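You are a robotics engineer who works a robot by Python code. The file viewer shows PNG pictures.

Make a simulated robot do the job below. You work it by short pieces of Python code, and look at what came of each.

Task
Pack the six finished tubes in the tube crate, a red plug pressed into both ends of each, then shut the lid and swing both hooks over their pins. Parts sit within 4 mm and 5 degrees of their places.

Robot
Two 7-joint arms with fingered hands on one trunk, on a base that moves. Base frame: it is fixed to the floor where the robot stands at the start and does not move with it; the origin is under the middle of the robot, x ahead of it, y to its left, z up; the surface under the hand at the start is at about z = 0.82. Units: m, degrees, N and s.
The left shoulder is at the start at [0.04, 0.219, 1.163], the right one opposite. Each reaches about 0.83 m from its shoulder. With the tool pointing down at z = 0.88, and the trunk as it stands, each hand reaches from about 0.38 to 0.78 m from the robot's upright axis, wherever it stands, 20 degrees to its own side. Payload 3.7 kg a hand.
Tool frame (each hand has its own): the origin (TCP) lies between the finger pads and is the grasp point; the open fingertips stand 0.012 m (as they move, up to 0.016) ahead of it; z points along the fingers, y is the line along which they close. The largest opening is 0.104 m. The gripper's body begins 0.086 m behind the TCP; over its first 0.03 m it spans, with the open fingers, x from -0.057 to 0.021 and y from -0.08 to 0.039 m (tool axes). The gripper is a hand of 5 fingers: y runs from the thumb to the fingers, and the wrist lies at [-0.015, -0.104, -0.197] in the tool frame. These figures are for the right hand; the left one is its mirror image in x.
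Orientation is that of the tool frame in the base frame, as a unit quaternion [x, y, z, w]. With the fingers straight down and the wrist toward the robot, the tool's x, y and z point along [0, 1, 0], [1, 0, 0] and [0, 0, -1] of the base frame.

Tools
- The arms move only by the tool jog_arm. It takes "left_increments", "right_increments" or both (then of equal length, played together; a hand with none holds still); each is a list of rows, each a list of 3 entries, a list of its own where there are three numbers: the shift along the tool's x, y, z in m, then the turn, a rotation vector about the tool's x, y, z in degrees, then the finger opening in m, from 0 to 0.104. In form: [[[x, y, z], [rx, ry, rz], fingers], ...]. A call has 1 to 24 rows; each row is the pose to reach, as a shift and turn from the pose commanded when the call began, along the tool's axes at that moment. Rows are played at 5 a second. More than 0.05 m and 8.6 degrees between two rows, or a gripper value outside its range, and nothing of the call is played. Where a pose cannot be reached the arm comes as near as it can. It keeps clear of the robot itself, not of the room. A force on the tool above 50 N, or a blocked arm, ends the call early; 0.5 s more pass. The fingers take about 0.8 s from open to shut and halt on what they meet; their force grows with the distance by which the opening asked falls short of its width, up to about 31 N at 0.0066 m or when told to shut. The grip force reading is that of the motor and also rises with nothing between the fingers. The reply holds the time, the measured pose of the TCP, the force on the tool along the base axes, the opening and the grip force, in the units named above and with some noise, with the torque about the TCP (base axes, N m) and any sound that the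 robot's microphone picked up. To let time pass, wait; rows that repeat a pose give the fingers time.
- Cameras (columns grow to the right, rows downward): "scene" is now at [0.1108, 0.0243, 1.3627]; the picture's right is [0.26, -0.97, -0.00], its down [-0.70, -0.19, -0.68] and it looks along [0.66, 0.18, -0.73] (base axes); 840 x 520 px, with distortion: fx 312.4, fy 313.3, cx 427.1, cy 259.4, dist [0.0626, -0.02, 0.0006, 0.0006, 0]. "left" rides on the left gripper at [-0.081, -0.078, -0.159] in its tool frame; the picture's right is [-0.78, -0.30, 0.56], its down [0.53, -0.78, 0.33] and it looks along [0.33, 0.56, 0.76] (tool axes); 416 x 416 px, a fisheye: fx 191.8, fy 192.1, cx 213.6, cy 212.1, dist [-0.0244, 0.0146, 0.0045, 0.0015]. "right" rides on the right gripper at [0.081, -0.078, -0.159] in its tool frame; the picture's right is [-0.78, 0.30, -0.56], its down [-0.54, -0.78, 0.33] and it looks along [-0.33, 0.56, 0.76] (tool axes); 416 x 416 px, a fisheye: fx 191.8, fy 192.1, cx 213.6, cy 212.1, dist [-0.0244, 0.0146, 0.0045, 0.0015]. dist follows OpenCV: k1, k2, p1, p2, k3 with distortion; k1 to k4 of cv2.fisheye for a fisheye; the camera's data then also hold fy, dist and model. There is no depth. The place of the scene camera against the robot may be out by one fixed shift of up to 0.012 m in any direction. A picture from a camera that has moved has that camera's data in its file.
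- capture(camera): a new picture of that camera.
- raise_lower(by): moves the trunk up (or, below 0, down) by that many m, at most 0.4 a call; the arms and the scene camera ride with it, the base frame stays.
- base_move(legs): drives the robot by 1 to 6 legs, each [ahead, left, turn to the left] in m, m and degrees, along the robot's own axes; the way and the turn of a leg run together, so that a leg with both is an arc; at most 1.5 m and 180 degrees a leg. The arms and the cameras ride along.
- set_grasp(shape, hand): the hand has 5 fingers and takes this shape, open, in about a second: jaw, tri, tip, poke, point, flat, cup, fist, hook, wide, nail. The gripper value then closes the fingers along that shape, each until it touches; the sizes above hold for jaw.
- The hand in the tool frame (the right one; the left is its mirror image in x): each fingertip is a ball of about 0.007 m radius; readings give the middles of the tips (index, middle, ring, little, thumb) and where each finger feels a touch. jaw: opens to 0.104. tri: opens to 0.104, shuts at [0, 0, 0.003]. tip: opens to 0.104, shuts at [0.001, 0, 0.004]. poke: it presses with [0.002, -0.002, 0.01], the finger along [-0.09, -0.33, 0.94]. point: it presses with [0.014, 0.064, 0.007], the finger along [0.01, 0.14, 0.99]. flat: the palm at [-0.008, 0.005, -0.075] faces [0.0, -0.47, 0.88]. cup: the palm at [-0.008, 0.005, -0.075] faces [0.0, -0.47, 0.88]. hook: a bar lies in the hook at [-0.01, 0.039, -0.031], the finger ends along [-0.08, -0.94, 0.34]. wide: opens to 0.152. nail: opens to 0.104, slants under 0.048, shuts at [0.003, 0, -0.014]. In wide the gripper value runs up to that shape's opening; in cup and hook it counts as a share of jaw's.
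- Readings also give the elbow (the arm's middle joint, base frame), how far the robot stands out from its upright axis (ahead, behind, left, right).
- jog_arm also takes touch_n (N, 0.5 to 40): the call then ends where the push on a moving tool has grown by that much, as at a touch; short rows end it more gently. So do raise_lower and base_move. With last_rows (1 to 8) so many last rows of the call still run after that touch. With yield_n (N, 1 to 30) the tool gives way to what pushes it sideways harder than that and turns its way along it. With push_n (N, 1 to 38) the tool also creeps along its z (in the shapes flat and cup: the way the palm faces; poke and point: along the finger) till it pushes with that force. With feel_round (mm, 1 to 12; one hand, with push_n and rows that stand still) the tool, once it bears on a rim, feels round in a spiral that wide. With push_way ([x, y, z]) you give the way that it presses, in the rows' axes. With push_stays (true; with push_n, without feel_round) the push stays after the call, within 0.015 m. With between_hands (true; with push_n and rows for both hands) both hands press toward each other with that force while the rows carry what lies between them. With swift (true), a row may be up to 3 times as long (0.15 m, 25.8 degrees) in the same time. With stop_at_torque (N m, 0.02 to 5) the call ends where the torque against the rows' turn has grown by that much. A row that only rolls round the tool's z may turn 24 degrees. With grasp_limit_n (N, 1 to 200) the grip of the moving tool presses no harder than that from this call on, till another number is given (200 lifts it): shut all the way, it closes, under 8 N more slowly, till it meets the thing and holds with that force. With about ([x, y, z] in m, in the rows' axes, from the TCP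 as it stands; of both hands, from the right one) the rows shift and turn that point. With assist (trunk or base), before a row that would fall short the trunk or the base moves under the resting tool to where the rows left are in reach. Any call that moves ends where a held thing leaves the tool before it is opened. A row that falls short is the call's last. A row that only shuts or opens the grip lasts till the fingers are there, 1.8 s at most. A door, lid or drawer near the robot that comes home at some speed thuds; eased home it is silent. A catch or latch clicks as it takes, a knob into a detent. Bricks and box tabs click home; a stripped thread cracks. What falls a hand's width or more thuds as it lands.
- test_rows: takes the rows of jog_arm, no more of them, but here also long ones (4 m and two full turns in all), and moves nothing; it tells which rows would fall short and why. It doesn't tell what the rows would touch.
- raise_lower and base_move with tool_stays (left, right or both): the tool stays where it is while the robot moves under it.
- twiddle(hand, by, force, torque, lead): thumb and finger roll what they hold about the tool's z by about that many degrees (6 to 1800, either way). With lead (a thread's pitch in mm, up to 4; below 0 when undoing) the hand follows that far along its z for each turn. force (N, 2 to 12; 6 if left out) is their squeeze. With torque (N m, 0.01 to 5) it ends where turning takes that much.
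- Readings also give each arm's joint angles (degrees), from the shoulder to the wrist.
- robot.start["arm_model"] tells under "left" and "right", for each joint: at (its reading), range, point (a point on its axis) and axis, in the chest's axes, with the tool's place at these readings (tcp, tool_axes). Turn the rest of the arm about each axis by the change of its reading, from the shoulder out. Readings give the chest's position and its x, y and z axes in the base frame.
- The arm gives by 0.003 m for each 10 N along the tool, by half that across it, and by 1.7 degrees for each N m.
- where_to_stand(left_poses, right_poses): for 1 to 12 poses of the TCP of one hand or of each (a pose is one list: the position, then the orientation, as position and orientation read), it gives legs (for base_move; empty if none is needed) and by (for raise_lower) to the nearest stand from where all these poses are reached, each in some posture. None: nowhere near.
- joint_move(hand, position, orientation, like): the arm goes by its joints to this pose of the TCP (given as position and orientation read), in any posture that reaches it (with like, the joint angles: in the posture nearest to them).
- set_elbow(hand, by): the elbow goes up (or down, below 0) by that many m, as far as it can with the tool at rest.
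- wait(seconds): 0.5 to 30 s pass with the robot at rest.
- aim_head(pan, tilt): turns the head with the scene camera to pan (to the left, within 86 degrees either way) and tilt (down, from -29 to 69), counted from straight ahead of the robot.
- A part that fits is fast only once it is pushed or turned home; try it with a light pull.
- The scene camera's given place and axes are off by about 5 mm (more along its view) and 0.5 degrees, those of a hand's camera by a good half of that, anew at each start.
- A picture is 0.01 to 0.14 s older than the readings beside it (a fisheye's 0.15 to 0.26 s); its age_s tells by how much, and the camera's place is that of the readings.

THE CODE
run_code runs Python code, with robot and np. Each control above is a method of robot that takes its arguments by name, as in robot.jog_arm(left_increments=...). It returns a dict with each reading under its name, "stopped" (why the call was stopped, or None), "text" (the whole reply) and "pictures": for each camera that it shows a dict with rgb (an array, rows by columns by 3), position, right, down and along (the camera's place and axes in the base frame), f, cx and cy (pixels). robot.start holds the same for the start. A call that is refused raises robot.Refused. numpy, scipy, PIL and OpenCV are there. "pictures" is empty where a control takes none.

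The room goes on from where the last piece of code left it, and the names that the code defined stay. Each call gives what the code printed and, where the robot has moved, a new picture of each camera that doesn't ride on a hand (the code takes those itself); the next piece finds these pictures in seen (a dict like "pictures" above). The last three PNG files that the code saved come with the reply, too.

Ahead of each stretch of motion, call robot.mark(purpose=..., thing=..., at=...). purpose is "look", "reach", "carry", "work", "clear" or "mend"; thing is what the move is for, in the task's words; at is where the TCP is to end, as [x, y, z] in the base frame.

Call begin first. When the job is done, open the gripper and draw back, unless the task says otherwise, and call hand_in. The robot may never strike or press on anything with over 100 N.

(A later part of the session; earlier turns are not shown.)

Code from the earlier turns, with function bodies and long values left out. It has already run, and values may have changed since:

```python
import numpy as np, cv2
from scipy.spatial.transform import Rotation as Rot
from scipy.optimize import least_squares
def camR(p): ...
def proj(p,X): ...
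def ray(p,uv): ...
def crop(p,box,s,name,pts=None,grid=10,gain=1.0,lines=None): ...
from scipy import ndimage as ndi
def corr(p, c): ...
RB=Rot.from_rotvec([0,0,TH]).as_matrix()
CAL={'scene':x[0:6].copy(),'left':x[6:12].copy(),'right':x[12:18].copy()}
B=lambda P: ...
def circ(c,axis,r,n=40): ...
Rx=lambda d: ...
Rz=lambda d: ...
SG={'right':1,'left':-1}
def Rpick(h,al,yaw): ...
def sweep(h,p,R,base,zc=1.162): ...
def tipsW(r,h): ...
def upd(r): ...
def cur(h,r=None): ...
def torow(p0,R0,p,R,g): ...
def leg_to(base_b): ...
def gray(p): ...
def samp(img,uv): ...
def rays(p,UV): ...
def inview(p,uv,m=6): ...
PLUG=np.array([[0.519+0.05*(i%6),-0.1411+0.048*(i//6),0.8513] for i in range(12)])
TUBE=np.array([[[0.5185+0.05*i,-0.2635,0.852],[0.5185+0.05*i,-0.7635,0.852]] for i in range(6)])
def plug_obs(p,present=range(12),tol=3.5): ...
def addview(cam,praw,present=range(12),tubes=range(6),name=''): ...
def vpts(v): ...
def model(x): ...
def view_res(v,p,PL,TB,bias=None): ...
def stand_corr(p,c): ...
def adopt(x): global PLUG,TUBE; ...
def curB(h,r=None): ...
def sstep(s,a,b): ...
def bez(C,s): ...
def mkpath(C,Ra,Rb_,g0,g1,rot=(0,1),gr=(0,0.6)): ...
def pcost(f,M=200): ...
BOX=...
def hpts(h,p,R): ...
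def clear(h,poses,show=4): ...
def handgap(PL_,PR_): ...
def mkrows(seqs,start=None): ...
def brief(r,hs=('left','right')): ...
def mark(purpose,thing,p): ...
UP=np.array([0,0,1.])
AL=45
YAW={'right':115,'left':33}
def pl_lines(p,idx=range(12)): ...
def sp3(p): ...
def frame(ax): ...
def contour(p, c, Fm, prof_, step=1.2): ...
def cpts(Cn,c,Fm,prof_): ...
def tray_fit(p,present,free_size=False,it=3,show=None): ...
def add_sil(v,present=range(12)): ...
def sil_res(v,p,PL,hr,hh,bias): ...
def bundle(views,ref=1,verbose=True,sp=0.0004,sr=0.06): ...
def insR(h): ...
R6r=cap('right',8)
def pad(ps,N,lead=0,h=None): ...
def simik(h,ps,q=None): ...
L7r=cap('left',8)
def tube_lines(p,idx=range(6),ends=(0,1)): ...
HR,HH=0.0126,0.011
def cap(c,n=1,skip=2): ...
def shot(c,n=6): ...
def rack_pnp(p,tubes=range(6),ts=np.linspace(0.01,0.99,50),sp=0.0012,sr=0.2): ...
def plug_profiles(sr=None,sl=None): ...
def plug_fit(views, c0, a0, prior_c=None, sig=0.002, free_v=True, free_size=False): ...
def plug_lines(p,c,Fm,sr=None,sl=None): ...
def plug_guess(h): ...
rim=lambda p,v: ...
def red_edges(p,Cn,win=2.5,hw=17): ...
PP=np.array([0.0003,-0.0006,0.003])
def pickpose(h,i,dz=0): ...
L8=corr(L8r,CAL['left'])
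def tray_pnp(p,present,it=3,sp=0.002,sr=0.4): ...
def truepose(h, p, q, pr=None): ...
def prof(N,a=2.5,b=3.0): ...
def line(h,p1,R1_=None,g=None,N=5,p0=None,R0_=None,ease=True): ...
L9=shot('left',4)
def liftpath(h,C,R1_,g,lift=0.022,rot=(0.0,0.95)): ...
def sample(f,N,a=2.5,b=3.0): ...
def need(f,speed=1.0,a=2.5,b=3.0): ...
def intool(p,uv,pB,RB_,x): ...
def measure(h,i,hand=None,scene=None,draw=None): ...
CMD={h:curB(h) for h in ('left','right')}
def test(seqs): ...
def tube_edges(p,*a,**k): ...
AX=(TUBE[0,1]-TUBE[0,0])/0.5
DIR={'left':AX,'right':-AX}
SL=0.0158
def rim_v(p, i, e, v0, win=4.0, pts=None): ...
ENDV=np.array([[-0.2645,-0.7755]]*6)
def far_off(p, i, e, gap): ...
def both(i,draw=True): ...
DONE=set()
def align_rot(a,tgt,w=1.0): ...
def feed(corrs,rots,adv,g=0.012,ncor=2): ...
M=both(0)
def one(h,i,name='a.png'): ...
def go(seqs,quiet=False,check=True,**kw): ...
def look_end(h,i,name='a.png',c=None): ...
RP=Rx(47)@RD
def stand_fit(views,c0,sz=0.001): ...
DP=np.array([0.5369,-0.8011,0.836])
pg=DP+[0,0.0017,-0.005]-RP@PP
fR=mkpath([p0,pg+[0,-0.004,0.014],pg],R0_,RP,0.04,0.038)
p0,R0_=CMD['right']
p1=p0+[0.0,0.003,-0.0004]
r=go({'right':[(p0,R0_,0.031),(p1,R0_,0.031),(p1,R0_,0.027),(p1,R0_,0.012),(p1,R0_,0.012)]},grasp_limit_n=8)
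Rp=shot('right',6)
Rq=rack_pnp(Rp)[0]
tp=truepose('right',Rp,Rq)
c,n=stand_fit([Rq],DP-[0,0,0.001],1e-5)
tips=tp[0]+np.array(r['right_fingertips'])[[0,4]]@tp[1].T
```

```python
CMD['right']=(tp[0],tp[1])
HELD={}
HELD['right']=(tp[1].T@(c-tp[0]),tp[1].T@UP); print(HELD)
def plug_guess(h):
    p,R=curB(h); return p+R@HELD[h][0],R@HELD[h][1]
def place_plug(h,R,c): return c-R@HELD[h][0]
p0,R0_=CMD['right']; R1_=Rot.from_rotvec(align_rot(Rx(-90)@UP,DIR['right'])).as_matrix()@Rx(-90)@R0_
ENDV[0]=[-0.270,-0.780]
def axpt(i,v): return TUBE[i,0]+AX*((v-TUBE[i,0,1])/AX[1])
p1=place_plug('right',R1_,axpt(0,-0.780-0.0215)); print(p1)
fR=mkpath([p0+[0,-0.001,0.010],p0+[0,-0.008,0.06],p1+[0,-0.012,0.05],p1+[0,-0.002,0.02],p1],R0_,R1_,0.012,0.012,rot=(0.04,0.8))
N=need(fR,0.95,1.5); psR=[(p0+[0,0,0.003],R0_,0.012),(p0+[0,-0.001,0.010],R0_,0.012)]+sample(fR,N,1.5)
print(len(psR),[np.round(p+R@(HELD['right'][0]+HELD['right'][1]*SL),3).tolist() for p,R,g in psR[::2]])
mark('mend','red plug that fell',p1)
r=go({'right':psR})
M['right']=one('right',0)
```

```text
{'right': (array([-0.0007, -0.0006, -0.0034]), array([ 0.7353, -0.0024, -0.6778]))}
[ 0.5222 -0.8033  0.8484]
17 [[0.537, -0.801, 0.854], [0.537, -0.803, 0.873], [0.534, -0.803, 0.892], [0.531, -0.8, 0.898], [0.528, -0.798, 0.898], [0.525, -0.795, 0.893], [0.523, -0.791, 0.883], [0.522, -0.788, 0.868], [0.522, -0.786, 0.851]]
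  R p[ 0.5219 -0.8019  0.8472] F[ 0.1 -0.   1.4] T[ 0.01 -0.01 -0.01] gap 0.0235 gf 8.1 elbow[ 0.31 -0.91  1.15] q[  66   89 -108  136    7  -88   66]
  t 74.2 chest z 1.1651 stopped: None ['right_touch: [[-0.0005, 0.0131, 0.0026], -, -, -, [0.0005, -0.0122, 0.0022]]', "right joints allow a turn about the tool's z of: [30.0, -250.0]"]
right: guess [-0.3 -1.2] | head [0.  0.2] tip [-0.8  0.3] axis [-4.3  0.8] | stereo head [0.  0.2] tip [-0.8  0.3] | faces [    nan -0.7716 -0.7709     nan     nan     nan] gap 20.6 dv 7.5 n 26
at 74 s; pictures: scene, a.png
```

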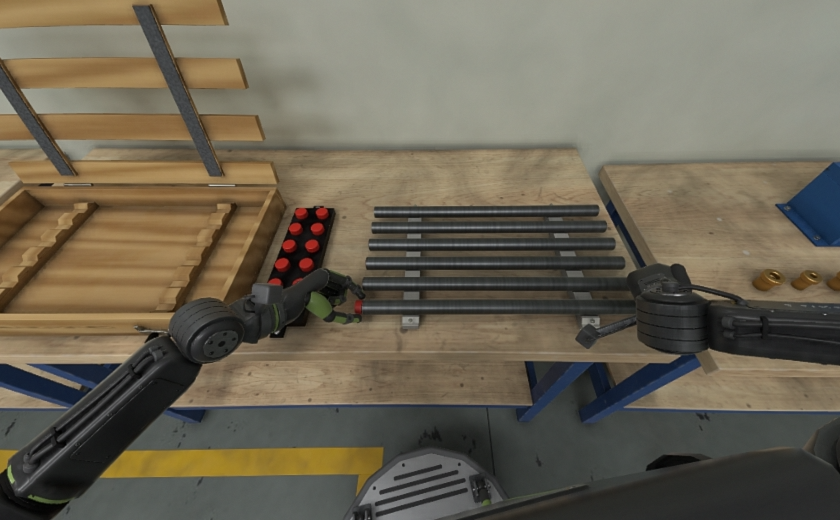

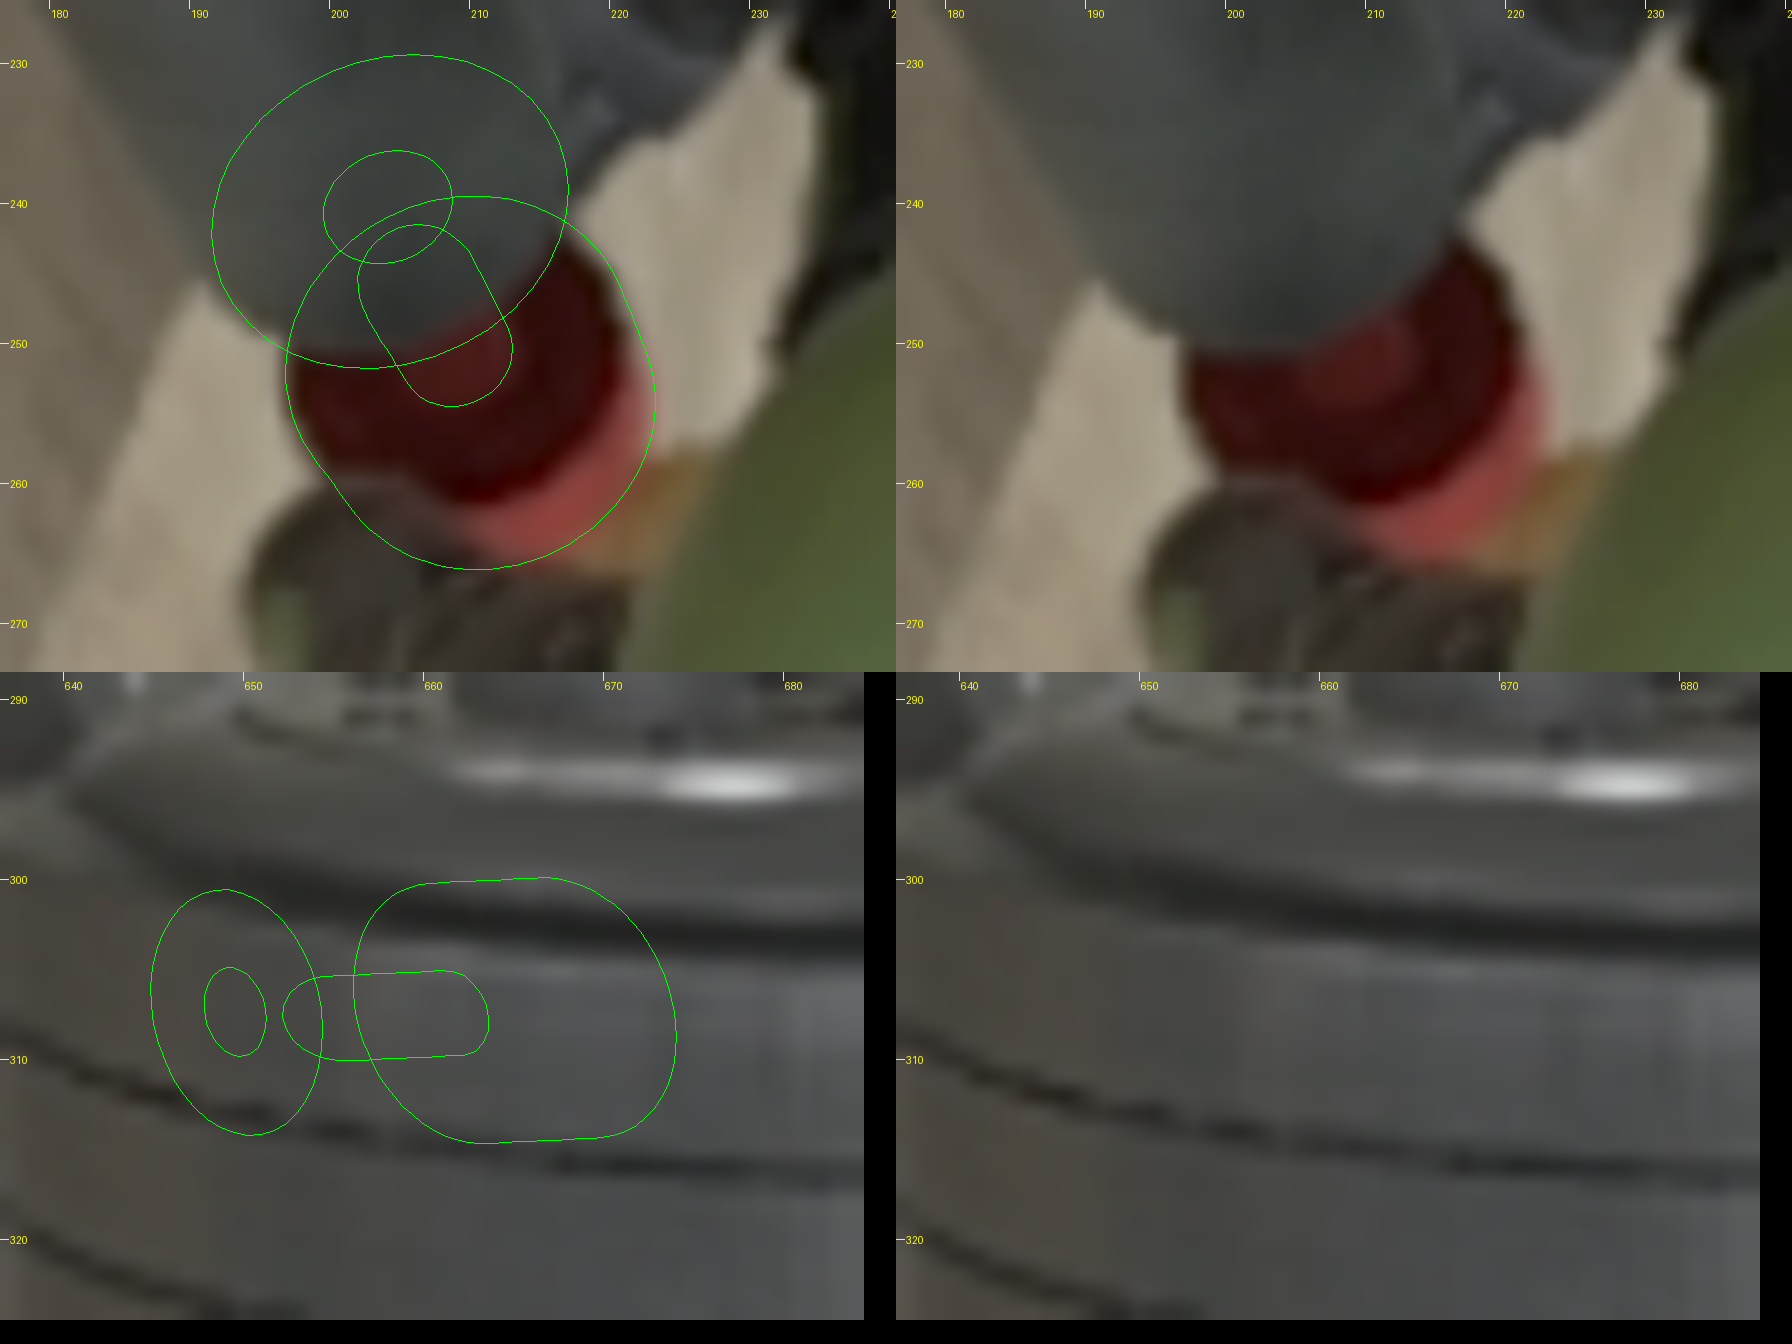

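```python
Hq=M['right']['H']; Hq2,y,v=rack_pnp(shot('right',6)); print(y*1000,{k:len(t[0]) for k,t in v['tube'].items()})
crop(Hq2,(90,60,290,290),5,'b.png',gain=1.3,pts=vpts(v),grid=20)
pL,RL=CMD['left']; pR,RR=CMD['right']; print(pL,curB('left')[0])
mark('work','red plug into tube',pR+DIR['right']*0.0215)
pL1=pL+[0,0,-0.001]
r=go({'left':[(pL1,RL,0.027),(pL1,RL,0.012),(pL1,RL,0.012),(pL1,RL,0.012)],'right':[(pR+DIR['right']*a,RR,0.012) for a in (0.002,0.004,0.005,0.0052)]},grasp_limit_n=200)
print(r['right_fingertips'][::4],r['left_fingertips'][::4])
M['right']=one('right',0)
```

```text
[0. 0. 0. 0. 0. 0.] {}
[ 0.5202 -0.2609  0.8478] [ 0.5228 -0.2632  0.8516]
  L p[ 0.5195 -0.261   0.849 ] F[-2.2  0.5 -0.1] T[-0.01 -0.01 -0.02] gap 0.021 gf 30.7 elbow[0.17 0.05 0.95] q[ 21  45 -43 117  55 -42  51]
  R p[ 0.5216 -0.7976  0.8467] F[ 1.2 -0.1 -0.5] T[0.   0.   0.02] gap 0.0202 gf 31.0 elbow[ 0.31 -0.91  1.14] q[  66   88 -108  136    8  -89   66]
  t 75.5 chest z 1.1651 stopped: None ['left_touch: [[0.0003, 0.013, 0.003], -, -, -, [-0.0007, -0.0128, 0.0021]]', 'right_touch: [[-0.0006, 0.0138, 0.0031], -, -, -, [-0.0007, -0.0114, 0.0005]]', "left joints allow a turn about the tool's z of: [10.0, -130.0]", "right joints allow a turn about the tool's z of: [30.0, -250.0]"]
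[[0.0001, 0.0167, 0.003], [0.0008, -0.0148, 0.0024]] [[-0.0003, 0.0157, 0.003], [-0.0003, -0.0173, 0.0028]]
right: guess [-0.6 -1.7] | head [ 1.4 -2. ] tip [ 0.8 -1.8] axis [-2.9  1. ] | stereo head [ 1.4 -2. ] tip [ 0.8 -1.8] | faces [    nan -0.7725 -0.7722 -0.7715     nan     nan] gap 14.9 dv 6.6 n 20
at 75 s; pictures: scene, b.png, a.png
```

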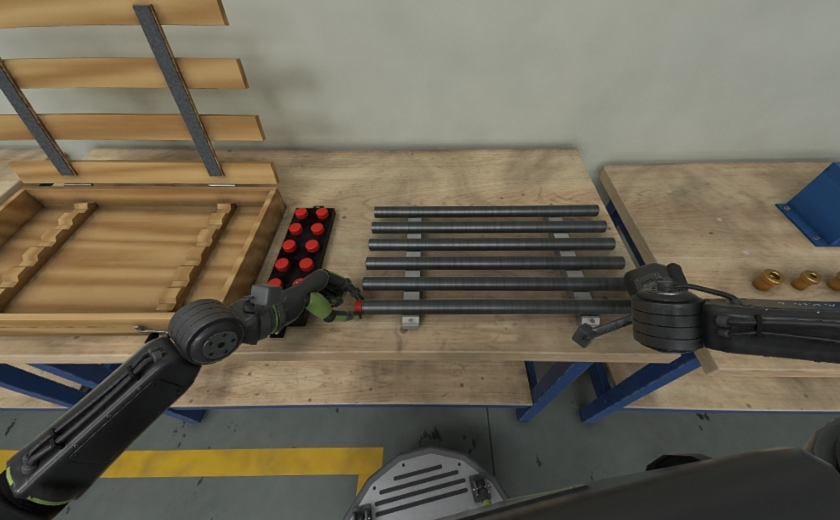

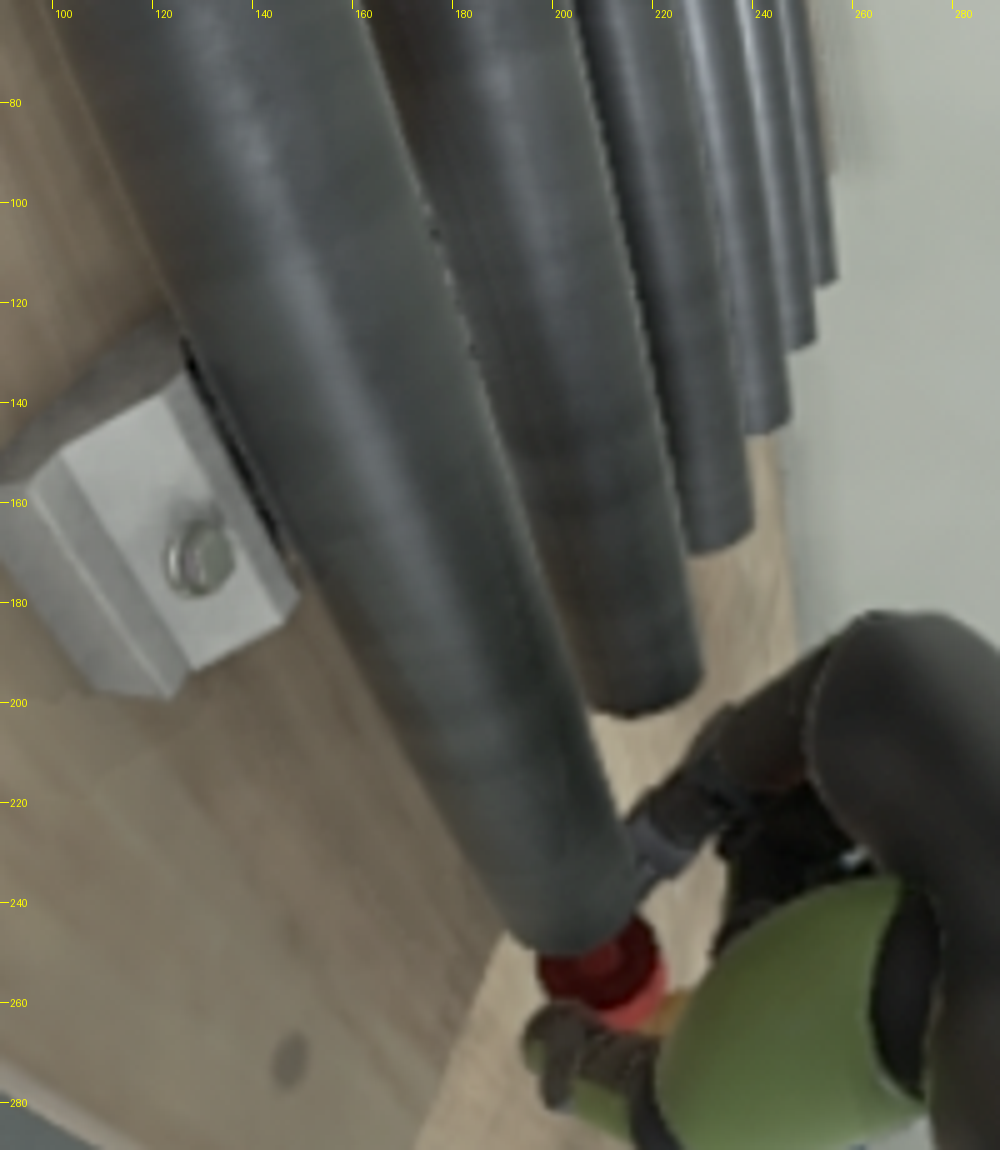

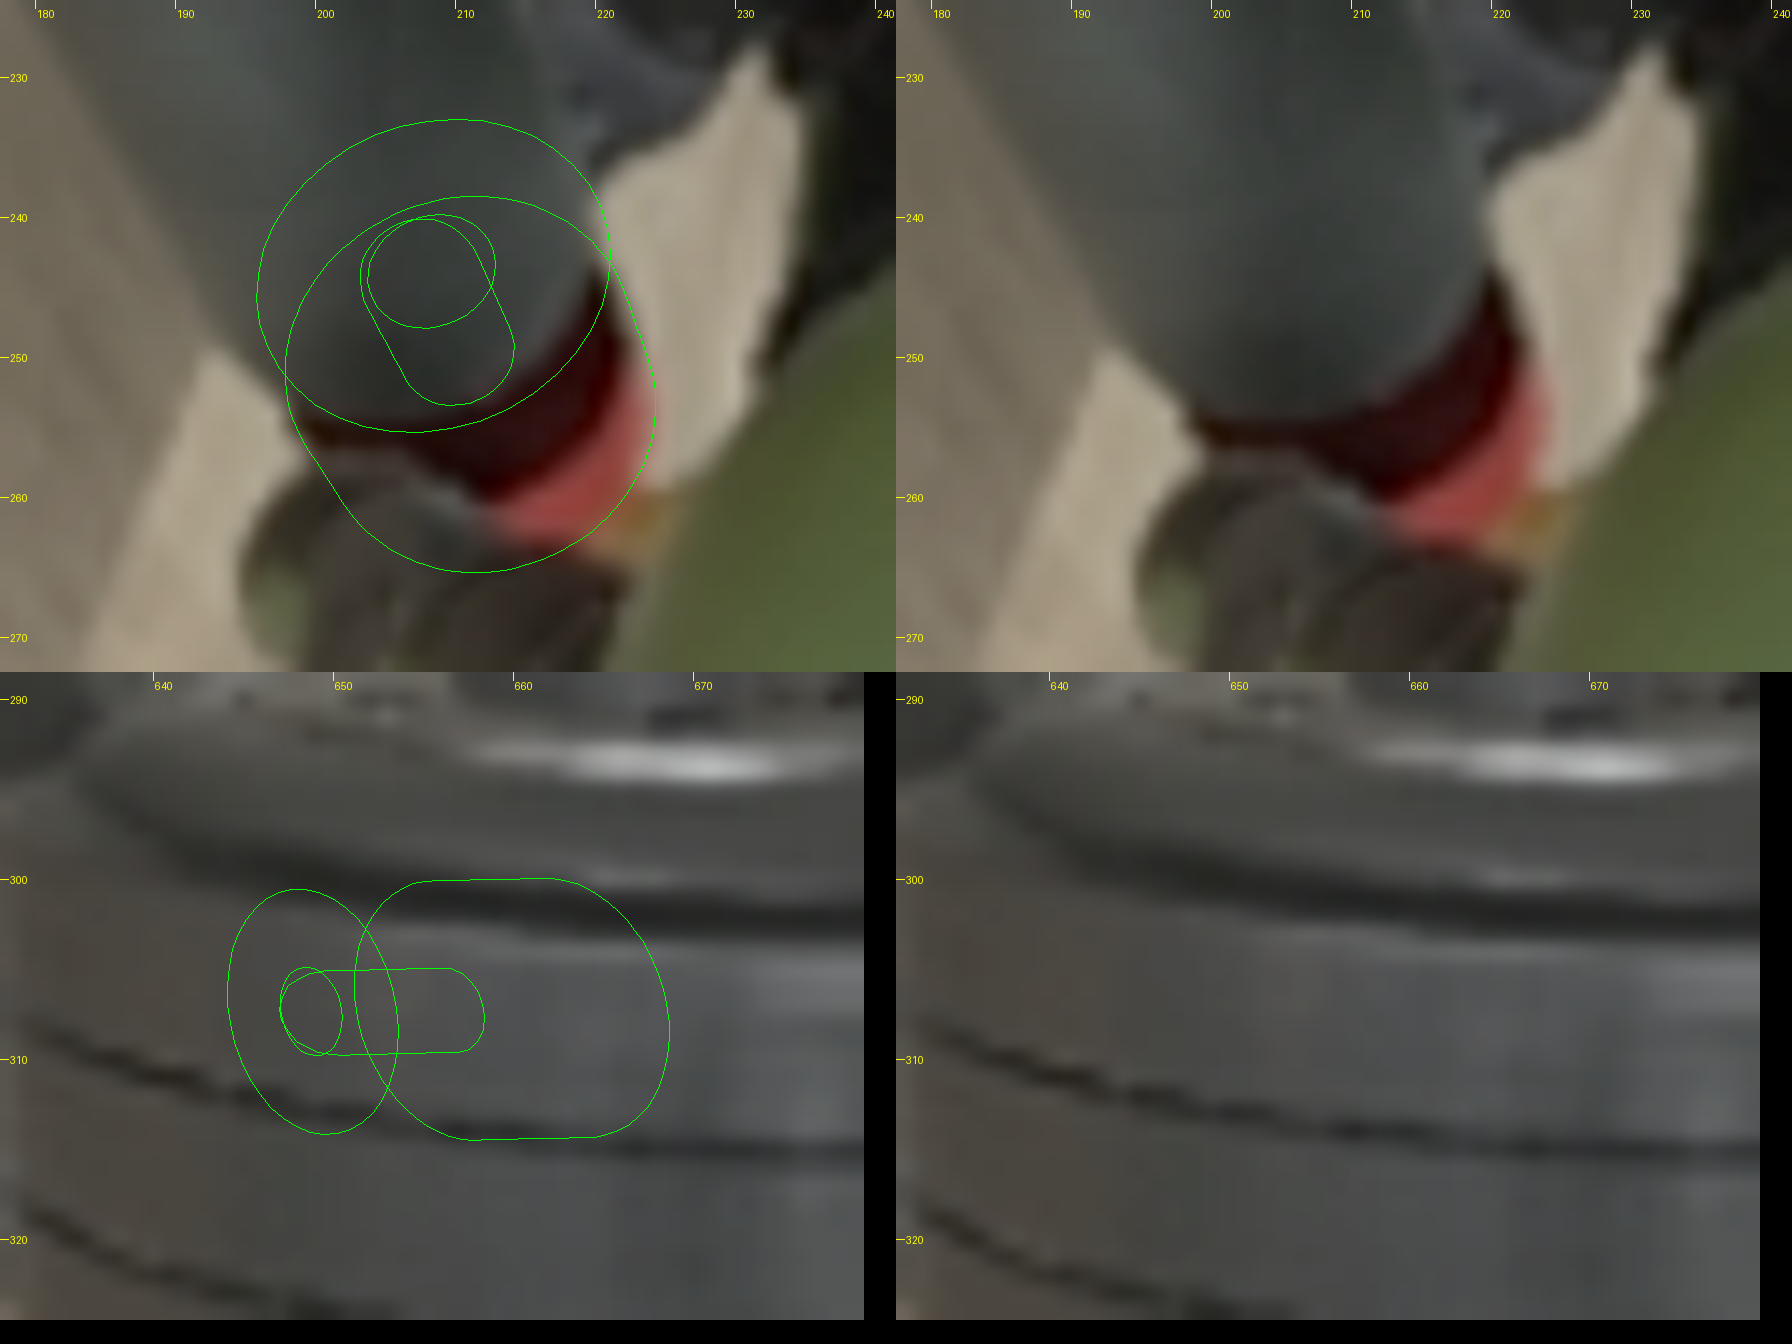

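```python
def press(adv,yaw,N,touch,dz=None,du=None,hs=('left','right')):
    seq={}
    for h in hs:
        p0,R0_=CMD[h]; piv=p0+R0_@HELD[h][0] if h in HELD else p0+DIR[h]*0.008; ps=[]
        w=np.r_[np.ones(N-1),0.1]; w=np.cumsum(w)/w.sum()
        for s in w:
            D=Rz(-SG[h]*yaw[h]*s); ps.append((piv+D@(p0-piv)+DIR[h]*adv[h]*s+np.array([(du or {}).get(h,0),0,(dz or {}).get(h,0)])*min(1,2*s),D@R0_,0.012))
        seq[h]=ps
    return go(seq,touch_n=touch)
r=press({'left':0.004,'right':0.014},{'left':1,'right':2.5},8,15,du={'left':-0.001}); print(r['right_fingertips'][::4],r['left_fingertips'][::4])
Hq=shot('right',6); crop(Hq,(175,220,245,280),14,'a.png',gain=1.6)
```

```text
L p[ 0.5214 -0.2636  0.8493] F[-0.9  7.3 -0.3] T[ 0.02 -0.01  0.  ] gap 0.0207 gf 30.7 elbow[0.17 0.05 0.95] q[ 20  44 -42 118  52 -44  54]
  R p[ 0.5221 -0.7858  0.8465] F[-0.7 -4.4 -1. ] T[-0.04 -0.    0.02] gap 0.0196 gf 31.4 elbow[ 0.33 -0.9   1.14] q[  66   84 -107  136   10  -94   68]
  t 77.4 chest z 1.1651 stopped: None ['left_touch: [[0.0001, 0.0124, 0.0034], -, -, -, [0.001, -0.012, 0.0027]]', 'right_touch: [[-0.0001, 0.014, 0.0023], -, -, -, [-0.0023, -0.011, 0.0007]]', "left joints allow a turn about the tool's z of: [20.0, -130.0]", "right joints allow a turn about the tool's z of: [20.0, -250.0]"]
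[[0.0001, 0.0167, 0.003], [-0.0018, -0.0146, 0.0018]] [[-0.0007, 0.017, 0.0026], [0.0007, -0.0167, 0.0017]]
at 77 s; pictures: scene, a.png
```

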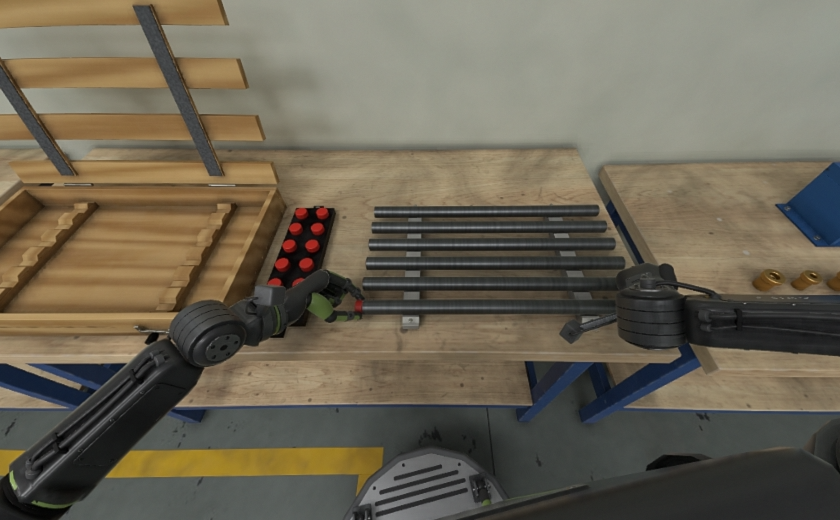

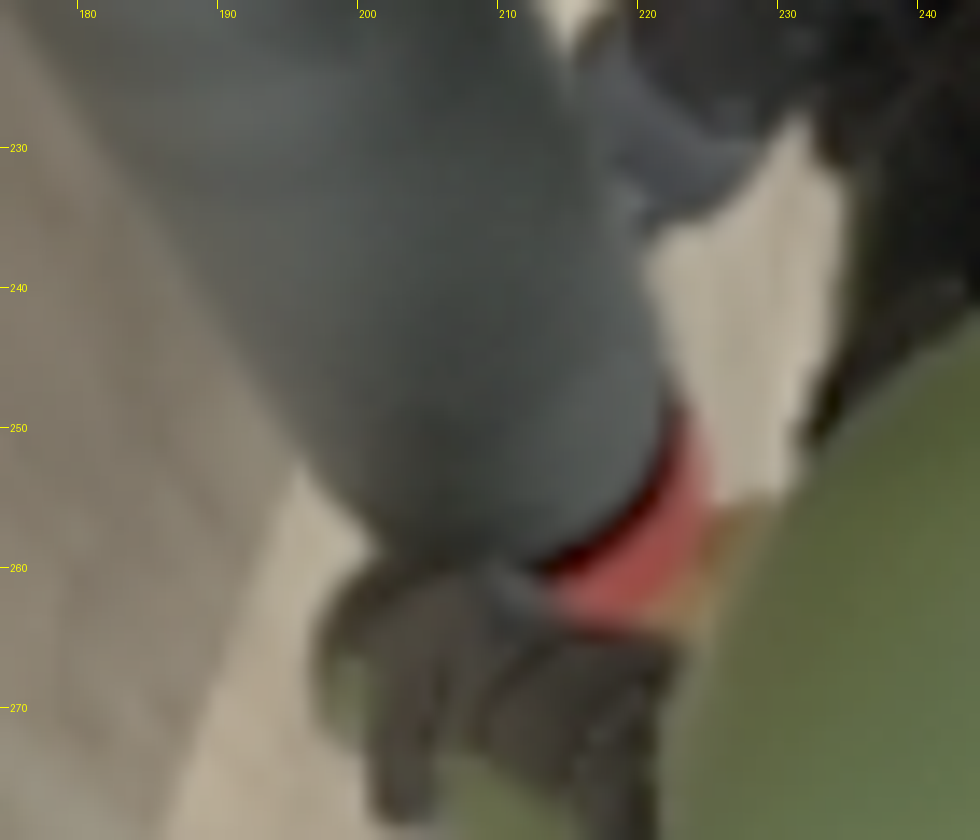

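```python
r=press({'left':0.003,'right':0.012},{'left':1,'right':1.5},7,20); print(r['right_fingertips'][::4],r['left_fingertips'][::4])
Hq=shot('right',6); crop(Hq,(175,220,245,280),14,'a.png',gain=1.6)
```

```text
L p[ 0.5211 -0.265   0.851 ] F[-1.8 13.4  1.2] T[0.03 0.02 0.02] gap 0.0206 gf 31.2 elbow[0.17 0.05 0.95] q[ 20  44 -42 119  50 -44  55]
  R p[ 0.521  -0.7778  0.8461] F[  0.1 -13.6  -0.4] T[0.03 0.   0.  ] gap 0.0191 gf 30.7 elbow[ 0.34 -0.9   1.13] q[  66   81 -107  136   11  -98   70]
  t 78.9 chest z 1.1651 stopped: None ['left_touch: [[0.0003, 0.0131, 0.003], -, -, -, [0.0004, -0.0121, 0.0024]]', 'right_touch: [[-0.0006, 0.014, 0.0037], -, -, -, [-0.0018, -0.0109, 0.0012]]', "left joints allow a turn about the tool's z of: [20.0, -130.0]", "right joints allow a turn about the tool's z of: [20.0, -250.0]", 'heard: snap']
[[0.0001, 0.0167, 0.003], [-0.003, -0.0141, 0.0017]] [[0.0001, 0.0156, 0.0029], [0.0018, -0.0167, 0.0018]]
at 79 s; pictures: scene, a.png
```

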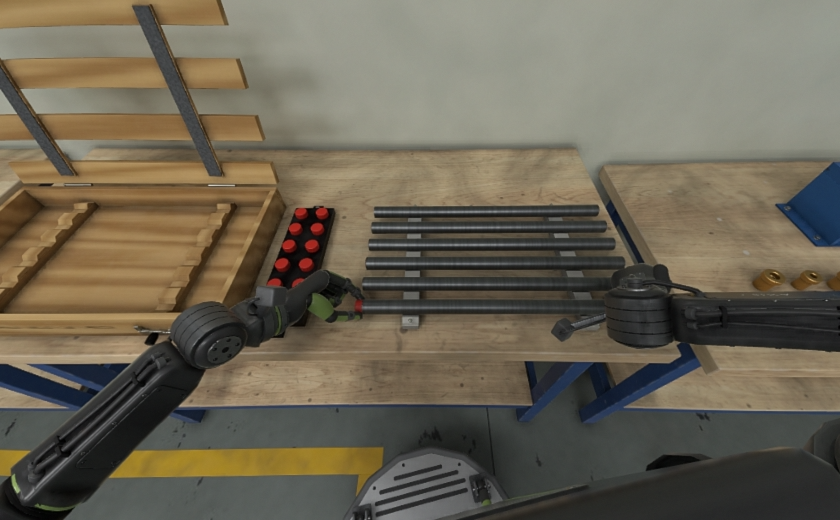

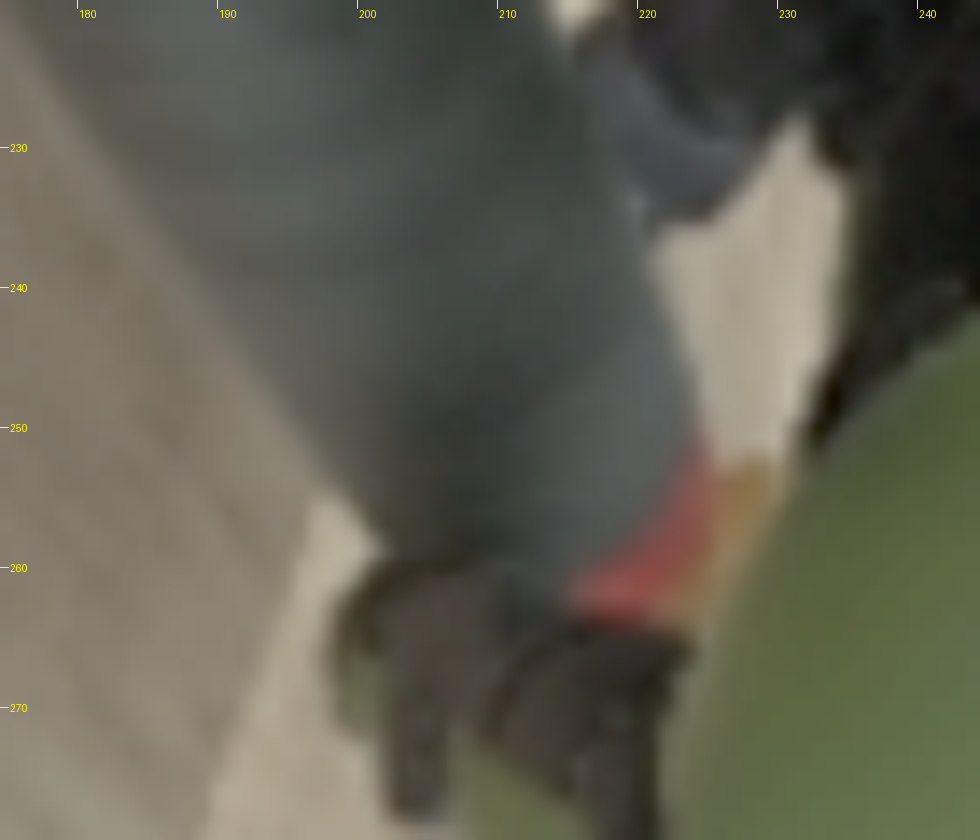

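```python
DONE.add(0)
q9,y9,n9=tray_pnp(L9,[1,2,3,4,5,7,8,9,10,11]); c9=B(PLUG[6]-[0,0,HH])
cc=camR(q9).T@(c9-q9['position']); print('left plug in camera at pickup',cc,np.linalg.norm(cc),proj(q9,c9))
Hq=M['left']['H']; X=RB.T@(Hq['position']+camR(Hq)@cc); A=axpt(0,X[1]); print('predicted offset while it was in the bore (should be 0):',(X-A)*1000)
def ray_axis(p,uv,i):
    o=RB.T@p['position']; d=RB.T@ray(p,uv); A=TUBE[i,0]
    t=np.linalg.lstsq(np.c_[d,-AX],A-o,rcond=None)[0]; return t[0],o+d*t[0]
uv=proj(Hq,B(M['left']['f']['c']))[0]; print(uv,ray_axis(Hq,uv,0))
# all earlier close views into the joint fit, without the stale ones
Lnow=cap('left',8); v=addview('left',Lnow,present=[],tubes=[1,2,3,4,5],name='Lnow'); v['stand']=1
Lq,y,vv=rack_pnp(corr(Lnow,CAL['left']),sp=0.003,sr=0.4); print(y*1000,{k:len(t[0]) for k,t in vv['tube'].items()}, truepose('left',corr(Lnow,CAL['left']),Lq)[0],curB('left')[0])
crop(Lq,(150,100,416,290),6,'a.png',pts=vpts(vv),grid=20,gain=1.2)
```

```text
left plug in camera at pickup [0.0084 0.0331 0.1939] 0.19692316314296737 [[221.7972 244.4866]]
predicted offset while it was in the bore (should be 0): [0.0643 0.     0.3999]
[221.8174 244.977 ] (np.float64(0.19724976201083233), array([ 0.5195, -0.2623,  0.8512]))
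Lnow 0 {1: 20, 2: 18, 3: 9}
[-0.4725 -0.0936 -0.2816  5.135  10.722   5.9687] {0: 32, 1: 32, 2: 29, 3: 14, 5: 1} [ 0.5216 -0.2664  0.852 ] [ 0.5211 -0.265   0.851 ]
at 79 s; pictures: a.png
```

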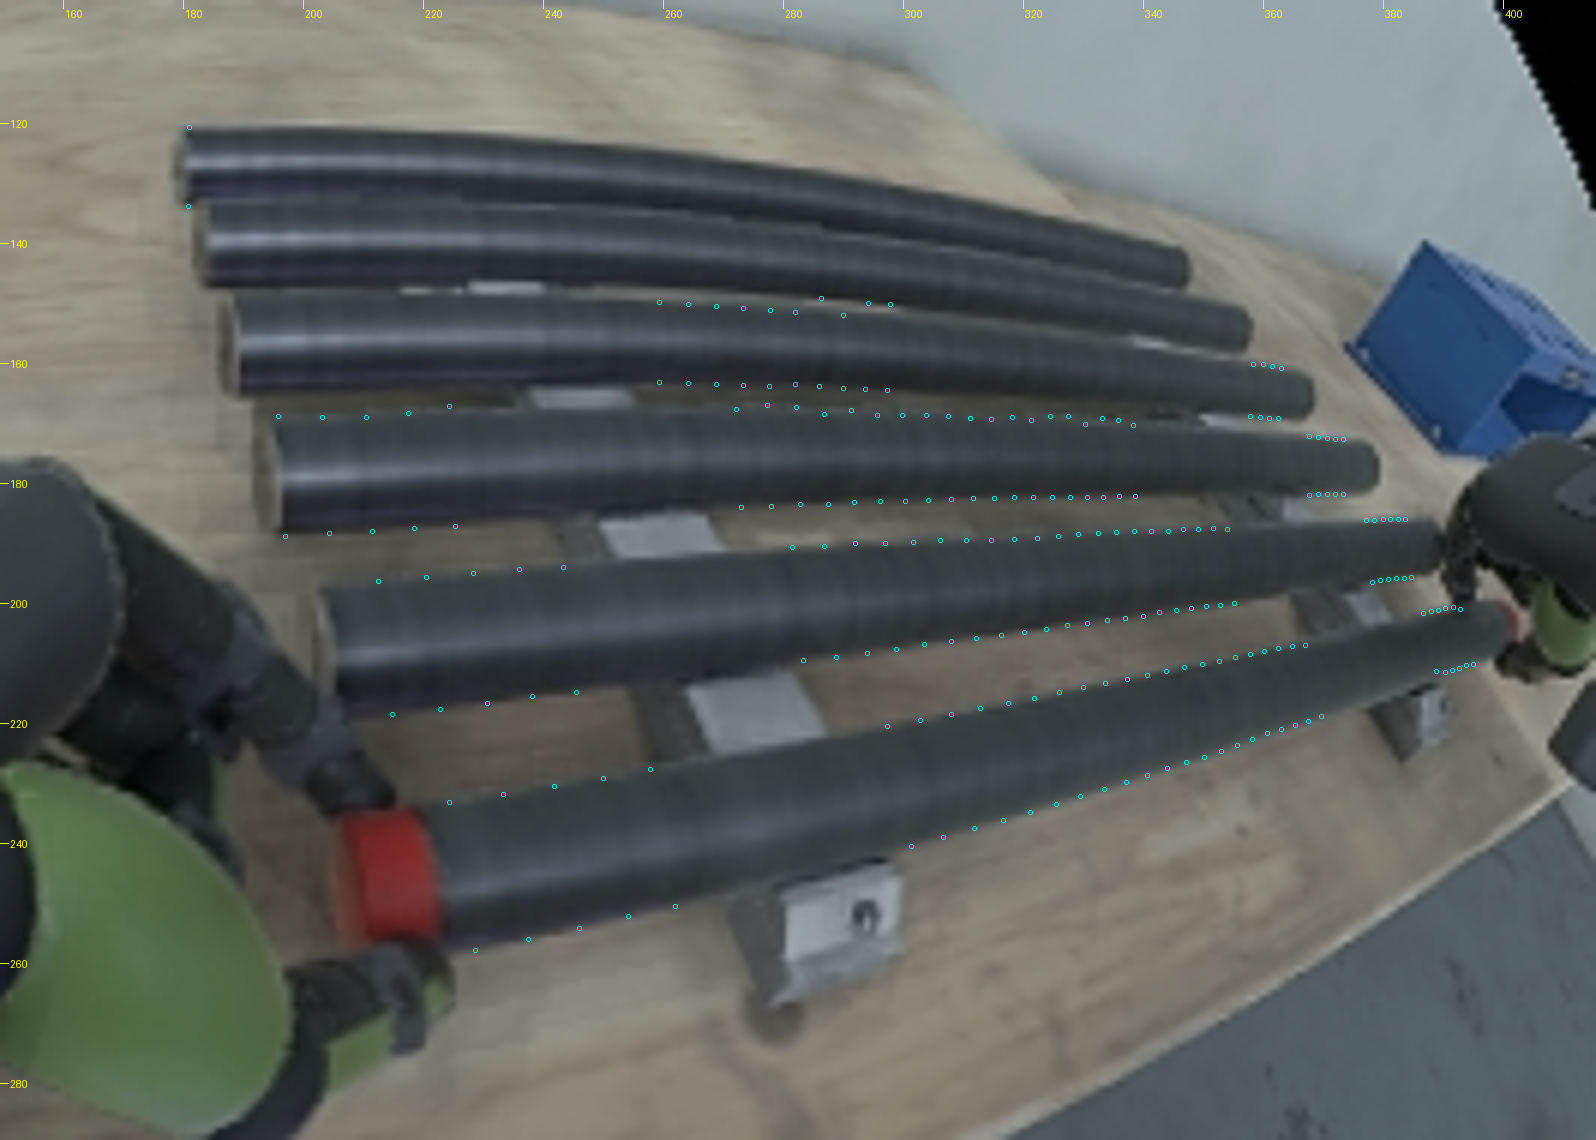

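```python
def pull_check(back):
    seq={}
    for h in ('left','right'):
        p0,R0_=CMD[h]; seq[h]=[(p0-DIR[h]*back[h]*s,R0_,0.012) for s in (0.4,0.8,1,1)]
    return go(seq)
mark('work','red plugs (light pull)',curB('left')[0])
r=pull_check({'left':0.009,'right':0.010})
```

```text
L p[ 0.5209 -0.2627  0.8496] F[ 1.7 -3.1  0.2] T[-0.03 -0.01 -0.03] gap 0.0205 gf 30.9 elbow[0.17 0.05 0.95] q[ 19  44 -42 118  51 -43  54]
  R p[ 0.5227 -0.781   0.8476] F[-0.9  3.  -0.7] T[0.   0.07 0.1 ] gap 0.0191 gf 30.6 elbow[ 0.34 -0.9   1.13] q[  66   83 -106  136   12  -96   70]
  t 79.9 chest z 1.1651 stopped: None ['left_touch: [[0.0004, 0.0128, 0.0025], -, -, -, [-0.001, -0.0119, 0.0023]]', 'right_touch: [[0.0, 0.0132, 0.0036], -, -, -, [0.0003, -0.0111, 0.001]]', "left joints allow a turn about the tool's z of: [20.0, -130.0]", "right joints allow a turn about the tool's z of: [20.0, -250.0]"]
at 80 s; pictures: scene
```

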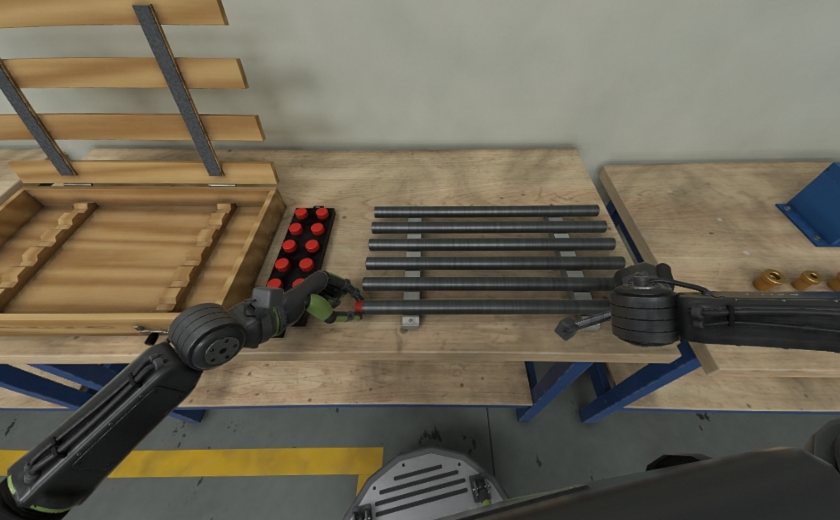

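```python
HOLEZ=-HH
def hole_obs(p,idx,pts=None):
    g=p['rgb'].astype(float).mean(2); s=6; out={}
    for i in idx:
        c=B(PLUG[i]+[0,0,HOLEZ])
        if (c-p['position'])@p['along']<0.04: continue
        uv=proj(p,c)[0]
        if not inview(p,uv,12): continue
        J=np.stack([(proj(p,c+d)[0]-uv) for d in np.eye(3)[:2]*0.0043],1); Cv=J@J.T+np.eye(2)*1.0
        if np.sqrt(np.linalg.eigvalsh(J@J.T)[0])<0.55: continue
        ctr=uv.copy(); ok=False
        for it in range(4):
            X,Y=np.meshgrid(np.arange(-12,12.01,0.25),np.arange(-12,12.01,0.25)); D=np.stack([X,Y],-1); m=np.einsum('...i,ij,...j',D,np.linalg.inv(Cv),D)
            I=ndi.map_coordinates(g,[Y+ctr[1],X+ctr[0]],order=1); ring=(m>2.6)&(m<4.2); bg=np.median(I[ring]); inner=m<(3.5 if it==0 else 2.2)
            lo=I[inner].min(); w=np.clip((bg-I)-0.3*(bg-lo),0,None)*inner
            if bg-lo<6 or lo>0.65*bg: ok=False; break
            ctr=ctr+[(w*X).sum()/w.sum(),(w*Y).sum()/w.sum()]; ok=np.percentile(np.abs(I[ring]-bg),85)<0.5*(bg-lo)
        if ok and np.linalg.norm(ctr-uv)<3: out[i]=ctr
    return out
def tray_pnp(p,present,it=3,sp=0.0018,sr=0.3,holes=None):
    y=np.zeros(7); pr=[(0,HR),(-HH,HR)]; present=sorted(present)
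    holes=[i for i in range(12) if i not in present] if holes is None else holes
    if present: y[:3]=-camR(p).T@B(tray_shift(p,present))
    for k in range(it):
        q=corr(p,y); Xs=[np.zeros((0,3))];U=[np.zeros((0,2))];Nn=[np.zeros((0,2))]
        for i in present:
            c=B(PLUG[i])
            if (c-q['position'])@q['along']<0.03: continue
            Cn,uv=red_edges(q,contour(q,c,np.eye(3),pr),win=2.0 if k==0 else 1.2)
            if len(Cn): Xs.append(cpts(Cn,c,np.eye(3),pr)); U.append(uv); Nn.append(Cn[:,7:9])
        Xs,U,Nn=map(np.concatenate,(Xs,U,Nn)); ho=hole_obs(q,holes); hk=list(ho)
        def res(y):
            pp=corr(p,y); r=(((proj(pp,Xs)-U)*Nn).sum(1)+y[6]*1000)/0.45 if len(Xs) else np.zeros(0)
            if hk: r=np.r_[r,((proj(pp,B(PLUG[hk]+[0,0,HOLEZ]))-np.array([ho[i] for i in hk]))/0.2).ravel()]
            r=np.sign(r)*np.sqrt(np.log1p(r*r))
            return np.r_[r,y[:3]/sp,y[3:6]/np.radians(sr),(y[6]-0.0001)/0.0003]
        s=least_squares(res,y,x_scale=0.001); y=s.x
    q=corr(p,y); q['_pts']=list(U)+list(ho.values())
    return q,y,(len(U),{i:(proj(q,B(PLUG[i]+[0,0,HOLEZ]))[0]-ho[i]).round(1).tolist() for i in hk})
def tray_shift(p,present):
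    x=np.zeros(3); pr=[(0,HR),(-HH,HR)]
    for win in (4.0,2.0):
        obs=[(i,)+red_edges(p,contour(p,B(PLUG[i]+x),np.eye(3),pr,step=2),win=win) for i in present if (B(PLUG[i])-p['position'])@p['along']>0.03]
        obs=[o for o in obs if len(o[1])]
        if not obs: return x
        def res(y):
            r=np.concatenate([((proj(p,cpts(Cn,B(PLUG[i]+y),np.eye(3),pr))-uv)*Cn[:,7:9]).sum(1) for i,Cn,uv in obs])/0.7
            return np.r_[np.sign(r)*np.sqrt(np.log1p(r*r)),y/0.002]
        x=least_squares(res,x,x_scale=0.001).x
    return x
for nm,p,pres in (('L7',corr(L7r,CAL['left']),range(1,12)),('L8',L8,range(1,12)),('R6',corr(R6r,CAL['right']),range(1,12))):
    q,y,n=tray_pnp(p,pres); print(nm,(y*1000).round(1),n)
DEEP=0.0027
def antilean(h): a=np.radians(YAW[h]); return np.array([np.sin(a),-SG[h]*np.cos(a),0])
def pickpose(h,i,dz=0):
    R=Rpick(h,AL,YAW[h]); return PLUG[i]+UP*(dz-0.005)+antilean(h)*DEEP-R@(PP*[SG[h],1,1]),R
BOX['tubes']=((0.506,-0.792,0.82),(0.783,-0.252,0.864))
for i in range(1,6): print(i,clear('right',[pickpose('right',i)+(0,)],8)[2:5],[c for c in clear('left',[pickpose('left',i+6)+(0,)],8) if c[0][1]!='tray'][:4])
def to_tray(i):
    seq={}; open_=0.033
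    for h in ('left','right'):
        p0,R0_=CMD[h]
        if h=='right':
            p1,R1_=pickpose(h,i,0.026)
            f=mkpath([p0+UP*0.0,p0+[0.0,-0.012,0.11],np.array([max(0.70,p0[0]+0.02),-0.62,1.02]),np.array([max(0.66,p1[0]),-0.33,1.0]),p1+[0,-0.01,0.11],p1],R0_,R1_,open_,0.038,rot=(0.08,0.92))
        else:
            p1=np.array([PLUG[i+6,0]+0.01,0.015,1.0]); R1_=pickpose(h,i+6)[1]
            f=mkpath([p0,p0+[0,0.015,0.10],p1+[0,-0.12,0.0],p1],R0_,R1_,open_,0.038,rot=(0.12,1.0))
        seq[h]=[(p0,R0_,open_)]+sample(f,need(f,1.0 if h=='right' else 0.9))
    N=max(len(s) for s in seq.values()); return {h:pad(s,N) for h,s in seq.items()}
seq=to_tray(1); print(len(seq['right']),handgap(seq['left'],seq['right']),clear('right',seq['right'][4:]),clear('left',seq['left'][4:])); print(test(seq))
print(simik('right',seq['right'])[::3].round(2)); print(simik('left',seq['left'])[::4].round(2))
```

```text
L7 [ 0.2 -0.4 -0.7  0.5  1.6 -0.   0. ] (303, {0: [-0.2, -0.2]})
L8 [-2.1  0.2 -2.1  0.7 -0.   0.2  0. ] (146, {0: [-0.6, -0.0]})
R6 [-3.6 -1.3  1.4 -1.   2.   1.   0.1] (289, {0: [0.3, -0.3]})
1 [(('middle', 'tray'), (11.2, 0)), (('thumb', 'table'), (14.6, 0)), (('index', 'table'), (15.6, 0))] [(('thumb', 'table'), (14.6, 0)), (('index', 'table'), (15.6, 0))]
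2 [(('middle', 'tray'), (11.2, 0)), (('thumb', 'table'), (14.6, 0)), (('index', 'table'), (15.6, 0))] [(('thumb', 'table'), (14.6, 0)), (('index', 'table'), (15.6, 0))]
3 [(('middle', 'tray'), (11.2, 0)), (('camera', 'tubes'), (14.2, 0)), (('thumb', 'table'), (14.6, 0))] [(('thumb', 'table'), (14.6, 0)), (('index', 'table'), (15.6, 0))]
4 [(('middle', 'tray'), (11.2, 0)), (('camera', 'tubes'), (14.2, 0)), (('thumb', 'table'), (14.6, 0))] [(('thumb', 'table'), (14.6, 0)), (('index', 'table'), (15.6, 0))]
5 [(('middle', 'tray'), (11.2, 0)), (('camera', 'tubes'), (14.2, 0)), (('thumb', 'table'), (14.6, 0))] [(('thumb', 'table'), (14.6, 0)), (('index', 'table'), (15.6, 0))]
20 0.09739827785914121 [(('thumb', 'tray'), (11.1, 15)), (('index', 'tray'), (12.1, 15)), (('middle', 'tray'), (37.2, 15)), (('thumb', 'table'), (40.6, 15))] [(('thumb', 'tubes'), (53.3, 0)), (('index', 'tubes'), (55.8, 0)), (('ring', 'tray'), (75.5, 0)), (('little', 'tray'), (76.1, 0))]
every row is in reach
[[  62.86   82.23 -103.15  135.13   11.23  -96.7    69.53    0.      0.33   -0.9     1.13]
 [  67.46   82.53  -89.52  140.88   20.34  -99.13   54.22    0.      0.34   -0.9     1.14]
 [  74.69   67.42  -83.32  140.18   25.93  -95.9    37.53    0.      0.41   -0.86    1.13]
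 [  79.04   50.42  -83.96  134.03   28.41  -86.25   26.22    0.      0.47   -0.79    1.13]
 [  79.56   34.58  -85.54  123.42   30.43  -70.79   13.54    0.      0.51   -0.71    1.12]
 [  77.26   19.75  -88.58  107.74   35.84  -50.55   -4.65    0.      0.52   -0.63    1.1 ]
 [  69.38   11.22  -91.57   94.48   35.6   -38.25  -16.65    0.      0.51   -0.58    1.05]]
[[ 19.14  44.51 -42.02 117.75  50.69 -42.26  53.6    0.     0.17   0.05   0.95]
 [ 33.99  49.88 -41.23 123.86  55.64 -57.74  50.93   0.     0.2    0.08   1.  ]
 [ 51.24  52.96 -47.31 123.77  54.75 -70.9   34.84   0.     0.23   0.1    1.05]
 [ 60.61  58.07 -54.68 123.27  47.53 -73.08  15.     0.     0.23   0.11   1.09]
 [ 60.58  67.24 -58.76 121.93  38.75 -63.45  -2.31   0.     0.18   0.13   1.11]]
at 80 s; pictures: scene
```

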